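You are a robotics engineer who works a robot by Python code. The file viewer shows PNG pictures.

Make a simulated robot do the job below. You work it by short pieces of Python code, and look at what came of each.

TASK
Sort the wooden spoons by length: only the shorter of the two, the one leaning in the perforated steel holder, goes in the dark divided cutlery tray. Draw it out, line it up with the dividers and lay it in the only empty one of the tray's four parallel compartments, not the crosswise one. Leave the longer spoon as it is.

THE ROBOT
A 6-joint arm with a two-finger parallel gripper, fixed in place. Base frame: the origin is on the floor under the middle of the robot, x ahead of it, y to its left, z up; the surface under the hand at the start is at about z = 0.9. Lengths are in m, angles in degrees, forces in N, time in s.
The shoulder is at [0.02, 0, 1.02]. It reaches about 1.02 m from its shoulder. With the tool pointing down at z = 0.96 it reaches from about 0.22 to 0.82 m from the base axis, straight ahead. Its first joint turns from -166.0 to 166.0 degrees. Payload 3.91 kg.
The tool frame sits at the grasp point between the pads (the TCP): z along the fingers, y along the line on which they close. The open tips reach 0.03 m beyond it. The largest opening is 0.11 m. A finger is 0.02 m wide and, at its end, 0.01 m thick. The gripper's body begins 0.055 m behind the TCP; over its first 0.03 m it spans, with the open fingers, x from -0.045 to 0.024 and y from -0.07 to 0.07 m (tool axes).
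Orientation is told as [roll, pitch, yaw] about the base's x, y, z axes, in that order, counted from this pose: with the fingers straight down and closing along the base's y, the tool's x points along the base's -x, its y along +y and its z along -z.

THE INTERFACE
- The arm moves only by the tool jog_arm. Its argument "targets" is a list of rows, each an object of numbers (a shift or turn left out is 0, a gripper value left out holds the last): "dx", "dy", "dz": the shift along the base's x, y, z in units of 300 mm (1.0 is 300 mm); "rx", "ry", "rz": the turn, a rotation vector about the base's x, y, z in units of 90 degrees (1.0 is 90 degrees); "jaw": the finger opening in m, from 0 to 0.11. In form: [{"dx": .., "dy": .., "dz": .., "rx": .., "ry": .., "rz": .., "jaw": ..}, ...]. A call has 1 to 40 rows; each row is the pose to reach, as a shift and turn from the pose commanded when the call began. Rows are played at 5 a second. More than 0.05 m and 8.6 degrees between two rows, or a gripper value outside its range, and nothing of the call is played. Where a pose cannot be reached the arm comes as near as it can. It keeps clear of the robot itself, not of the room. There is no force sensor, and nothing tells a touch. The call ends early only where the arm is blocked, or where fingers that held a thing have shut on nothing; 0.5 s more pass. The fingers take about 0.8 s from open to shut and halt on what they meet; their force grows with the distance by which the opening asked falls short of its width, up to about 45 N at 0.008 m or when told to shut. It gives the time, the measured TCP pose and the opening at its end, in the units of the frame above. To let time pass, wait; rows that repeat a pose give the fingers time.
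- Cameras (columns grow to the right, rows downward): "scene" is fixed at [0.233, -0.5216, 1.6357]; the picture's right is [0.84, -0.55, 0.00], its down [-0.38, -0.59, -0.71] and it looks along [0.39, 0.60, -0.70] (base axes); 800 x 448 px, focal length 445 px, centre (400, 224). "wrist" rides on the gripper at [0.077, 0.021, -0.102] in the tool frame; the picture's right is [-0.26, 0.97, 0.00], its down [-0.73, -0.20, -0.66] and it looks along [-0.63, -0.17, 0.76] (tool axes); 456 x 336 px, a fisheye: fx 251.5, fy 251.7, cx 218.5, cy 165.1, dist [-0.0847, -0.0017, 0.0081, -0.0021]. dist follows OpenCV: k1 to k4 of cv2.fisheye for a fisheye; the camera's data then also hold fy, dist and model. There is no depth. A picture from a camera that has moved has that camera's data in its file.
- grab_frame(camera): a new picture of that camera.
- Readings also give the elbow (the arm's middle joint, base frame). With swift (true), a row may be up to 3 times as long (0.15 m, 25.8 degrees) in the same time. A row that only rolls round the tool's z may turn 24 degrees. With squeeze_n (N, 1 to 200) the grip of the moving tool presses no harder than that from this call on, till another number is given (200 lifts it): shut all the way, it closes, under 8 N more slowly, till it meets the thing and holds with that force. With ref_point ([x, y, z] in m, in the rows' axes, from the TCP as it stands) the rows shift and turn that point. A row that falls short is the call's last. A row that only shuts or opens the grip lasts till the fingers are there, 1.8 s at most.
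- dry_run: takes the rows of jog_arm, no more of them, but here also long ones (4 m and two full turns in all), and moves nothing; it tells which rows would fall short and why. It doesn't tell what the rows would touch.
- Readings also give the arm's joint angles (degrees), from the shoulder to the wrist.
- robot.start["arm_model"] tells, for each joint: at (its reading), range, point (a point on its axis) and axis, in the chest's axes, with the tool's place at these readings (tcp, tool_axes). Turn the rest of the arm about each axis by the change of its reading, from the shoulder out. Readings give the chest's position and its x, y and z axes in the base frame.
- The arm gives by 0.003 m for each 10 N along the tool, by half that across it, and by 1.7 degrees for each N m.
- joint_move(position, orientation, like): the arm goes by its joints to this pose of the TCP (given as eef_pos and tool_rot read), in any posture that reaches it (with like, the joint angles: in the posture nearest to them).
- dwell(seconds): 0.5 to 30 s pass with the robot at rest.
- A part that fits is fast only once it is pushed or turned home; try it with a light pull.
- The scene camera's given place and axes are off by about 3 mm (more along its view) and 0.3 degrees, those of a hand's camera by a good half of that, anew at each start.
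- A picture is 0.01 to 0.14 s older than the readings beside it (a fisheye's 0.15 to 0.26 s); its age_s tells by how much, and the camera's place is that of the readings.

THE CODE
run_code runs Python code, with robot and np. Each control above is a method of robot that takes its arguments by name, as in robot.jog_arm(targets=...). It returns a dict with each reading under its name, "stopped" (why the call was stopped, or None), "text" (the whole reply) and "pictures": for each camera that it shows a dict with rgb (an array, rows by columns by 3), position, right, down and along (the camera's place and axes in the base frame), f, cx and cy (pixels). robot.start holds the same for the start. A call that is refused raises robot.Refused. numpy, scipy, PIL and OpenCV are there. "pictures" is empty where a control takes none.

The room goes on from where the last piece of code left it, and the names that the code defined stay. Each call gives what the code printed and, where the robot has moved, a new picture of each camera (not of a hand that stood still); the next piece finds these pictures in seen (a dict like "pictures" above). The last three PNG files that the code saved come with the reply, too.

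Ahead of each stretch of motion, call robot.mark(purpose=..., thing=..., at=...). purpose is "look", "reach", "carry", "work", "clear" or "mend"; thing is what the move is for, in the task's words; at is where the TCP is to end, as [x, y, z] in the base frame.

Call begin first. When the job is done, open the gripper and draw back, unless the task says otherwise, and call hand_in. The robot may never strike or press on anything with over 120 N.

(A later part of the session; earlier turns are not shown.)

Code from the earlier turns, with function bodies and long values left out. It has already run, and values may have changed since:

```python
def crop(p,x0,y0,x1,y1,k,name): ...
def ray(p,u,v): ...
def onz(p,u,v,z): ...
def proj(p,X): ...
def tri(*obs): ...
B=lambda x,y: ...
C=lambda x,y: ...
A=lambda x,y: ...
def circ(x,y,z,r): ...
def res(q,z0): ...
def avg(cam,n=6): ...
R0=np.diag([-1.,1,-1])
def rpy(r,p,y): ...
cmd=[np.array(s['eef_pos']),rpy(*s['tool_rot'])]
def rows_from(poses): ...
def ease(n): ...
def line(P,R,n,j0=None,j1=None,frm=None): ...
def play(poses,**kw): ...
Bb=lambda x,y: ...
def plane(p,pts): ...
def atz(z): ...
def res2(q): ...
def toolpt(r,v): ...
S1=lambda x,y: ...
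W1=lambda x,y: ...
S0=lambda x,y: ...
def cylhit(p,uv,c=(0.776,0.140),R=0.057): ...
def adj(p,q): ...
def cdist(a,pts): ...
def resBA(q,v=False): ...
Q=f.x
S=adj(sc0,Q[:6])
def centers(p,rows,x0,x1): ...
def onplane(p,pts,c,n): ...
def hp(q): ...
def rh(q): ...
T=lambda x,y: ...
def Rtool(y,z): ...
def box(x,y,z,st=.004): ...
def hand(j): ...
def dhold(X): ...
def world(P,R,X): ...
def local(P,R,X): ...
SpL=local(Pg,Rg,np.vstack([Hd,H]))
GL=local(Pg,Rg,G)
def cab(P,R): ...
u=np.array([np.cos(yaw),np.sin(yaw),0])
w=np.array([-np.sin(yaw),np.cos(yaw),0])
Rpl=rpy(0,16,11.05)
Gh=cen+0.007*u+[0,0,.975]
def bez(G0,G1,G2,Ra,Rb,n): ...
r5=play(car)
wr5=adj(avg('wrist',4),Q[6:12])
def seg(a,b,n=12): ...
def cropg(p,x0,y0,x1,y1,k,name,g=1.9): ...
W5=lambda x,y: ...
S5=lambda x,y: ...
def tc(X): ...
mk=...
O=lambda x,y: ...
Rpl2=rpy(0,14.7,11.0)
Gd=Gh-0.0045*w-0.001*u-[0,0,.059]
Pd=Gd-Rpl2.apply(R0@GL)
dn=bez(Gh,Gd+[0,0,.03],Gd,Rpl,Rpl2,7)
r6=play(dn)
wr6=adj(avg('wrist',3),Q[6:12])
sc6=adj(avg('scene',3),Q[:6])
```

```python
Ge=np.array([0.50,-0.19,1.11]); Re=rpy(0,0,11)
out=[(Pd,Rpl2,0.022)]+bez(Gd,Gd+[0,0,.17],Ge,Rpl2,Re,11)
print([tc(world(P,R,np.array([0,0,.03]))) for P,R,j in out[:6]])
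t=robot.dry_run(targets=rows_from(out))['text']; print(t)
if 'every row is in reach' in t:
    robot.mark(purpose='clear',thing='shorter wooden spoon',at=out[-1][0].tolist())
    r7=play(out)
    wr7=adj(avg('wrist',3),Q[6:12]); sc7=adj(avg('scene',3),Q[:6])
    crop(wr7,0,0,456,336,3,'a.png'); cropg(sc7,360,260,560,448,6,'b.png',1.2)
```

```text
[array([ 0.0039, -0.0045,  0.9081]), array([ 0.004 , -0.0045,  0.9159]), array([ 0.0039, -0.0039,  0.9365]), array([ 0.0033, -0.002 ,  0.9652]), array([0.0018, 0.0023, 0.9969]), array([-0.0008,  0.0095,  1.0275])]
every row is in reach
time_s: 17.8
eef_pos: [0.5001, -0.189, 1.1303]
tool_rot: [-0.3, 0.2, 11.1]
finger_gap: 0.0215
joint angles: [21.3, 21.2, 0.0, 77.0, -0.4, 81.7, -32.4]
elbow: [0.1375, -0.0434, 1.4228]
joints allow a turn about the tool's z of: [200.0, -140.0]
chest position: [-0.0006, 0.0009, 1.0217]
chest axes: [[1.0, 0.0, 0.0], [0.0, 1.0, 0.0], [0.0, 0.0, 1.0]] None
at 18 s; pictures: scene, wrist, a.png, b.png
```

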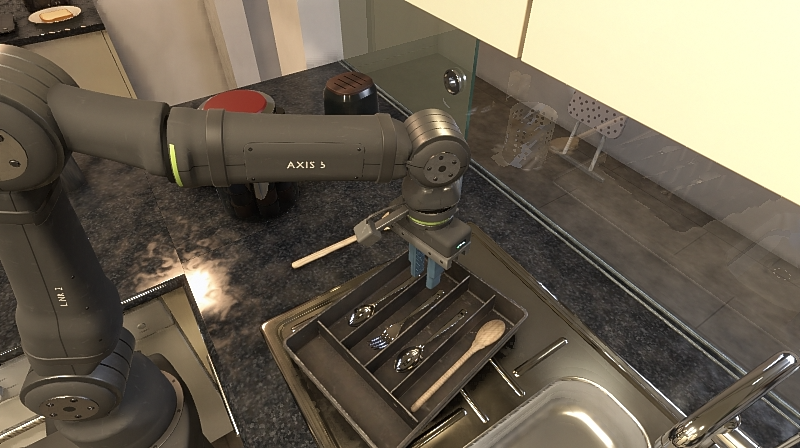

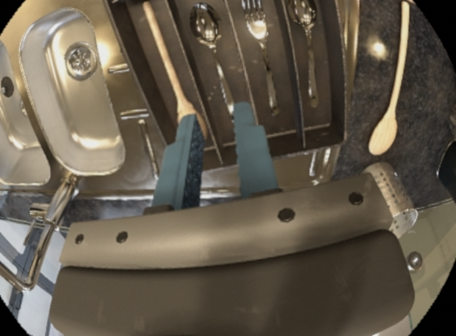

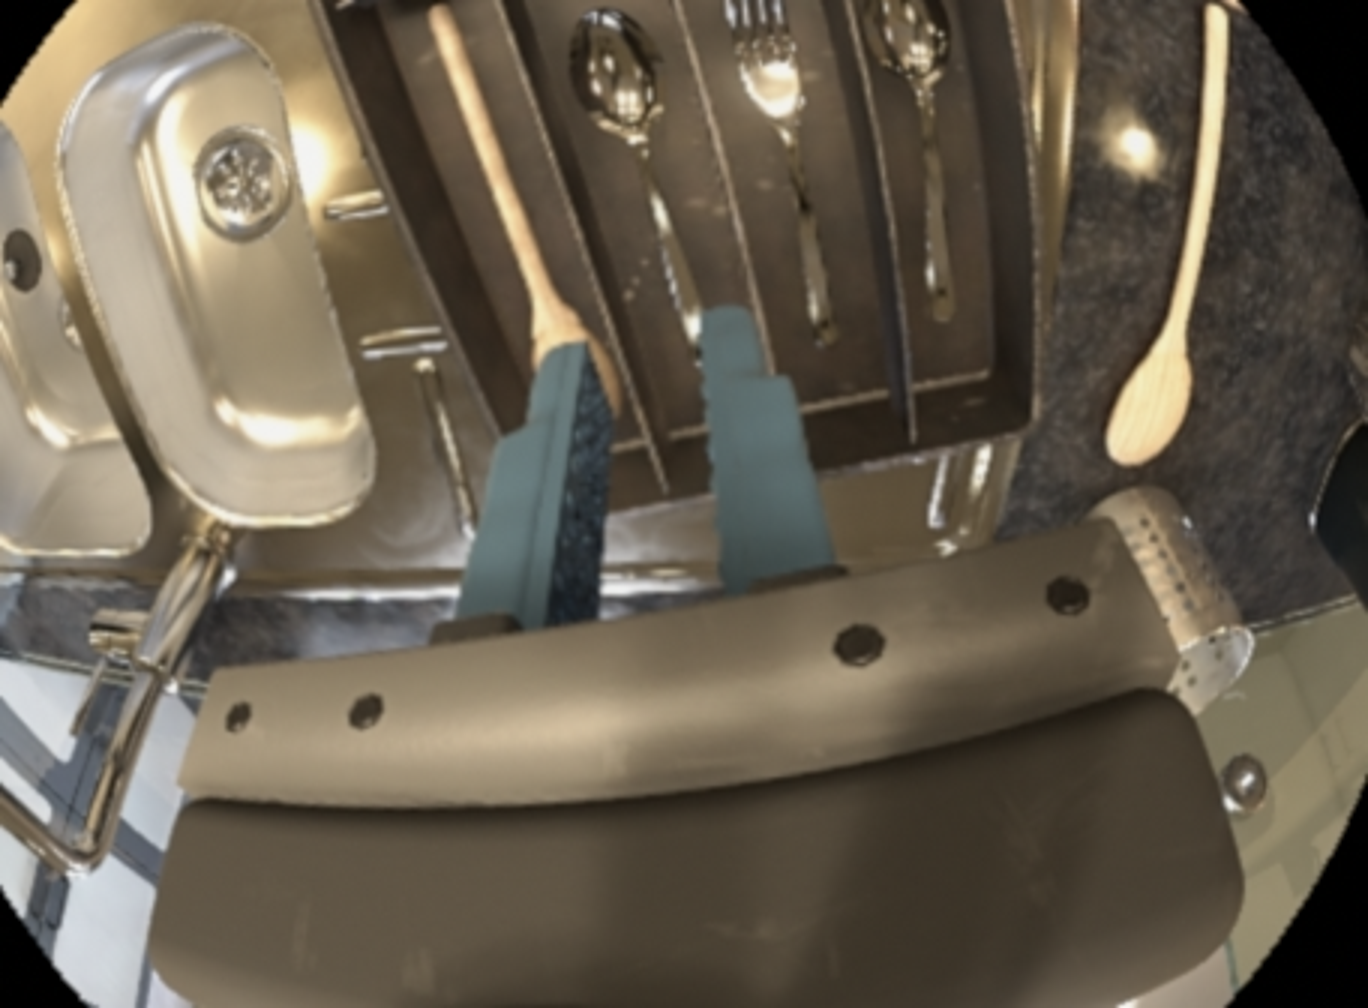

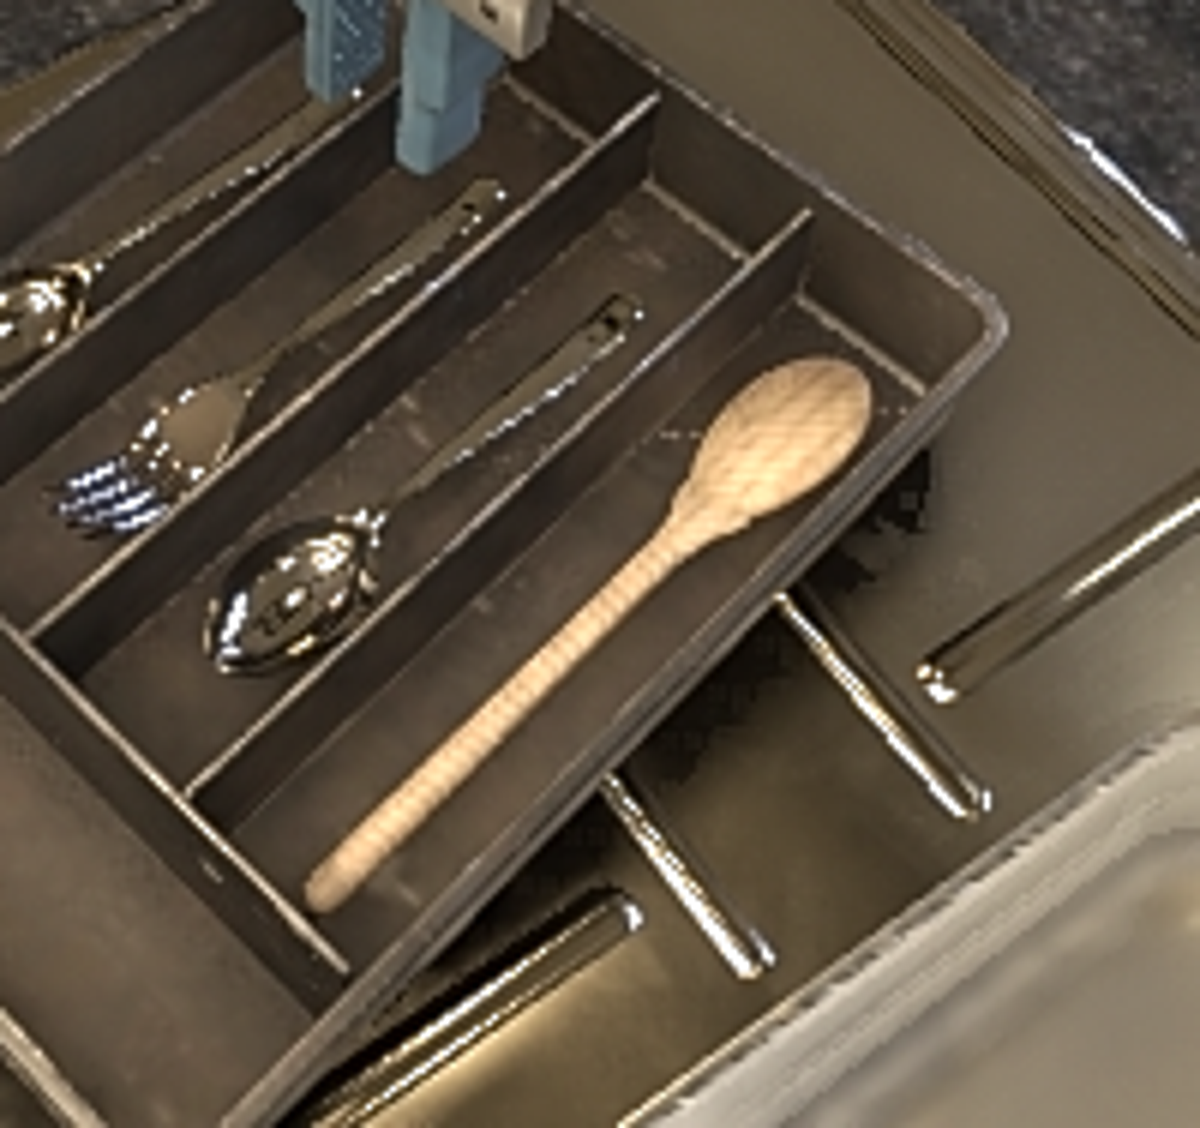

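Request:
hand_in()

```text
Handed in.
```

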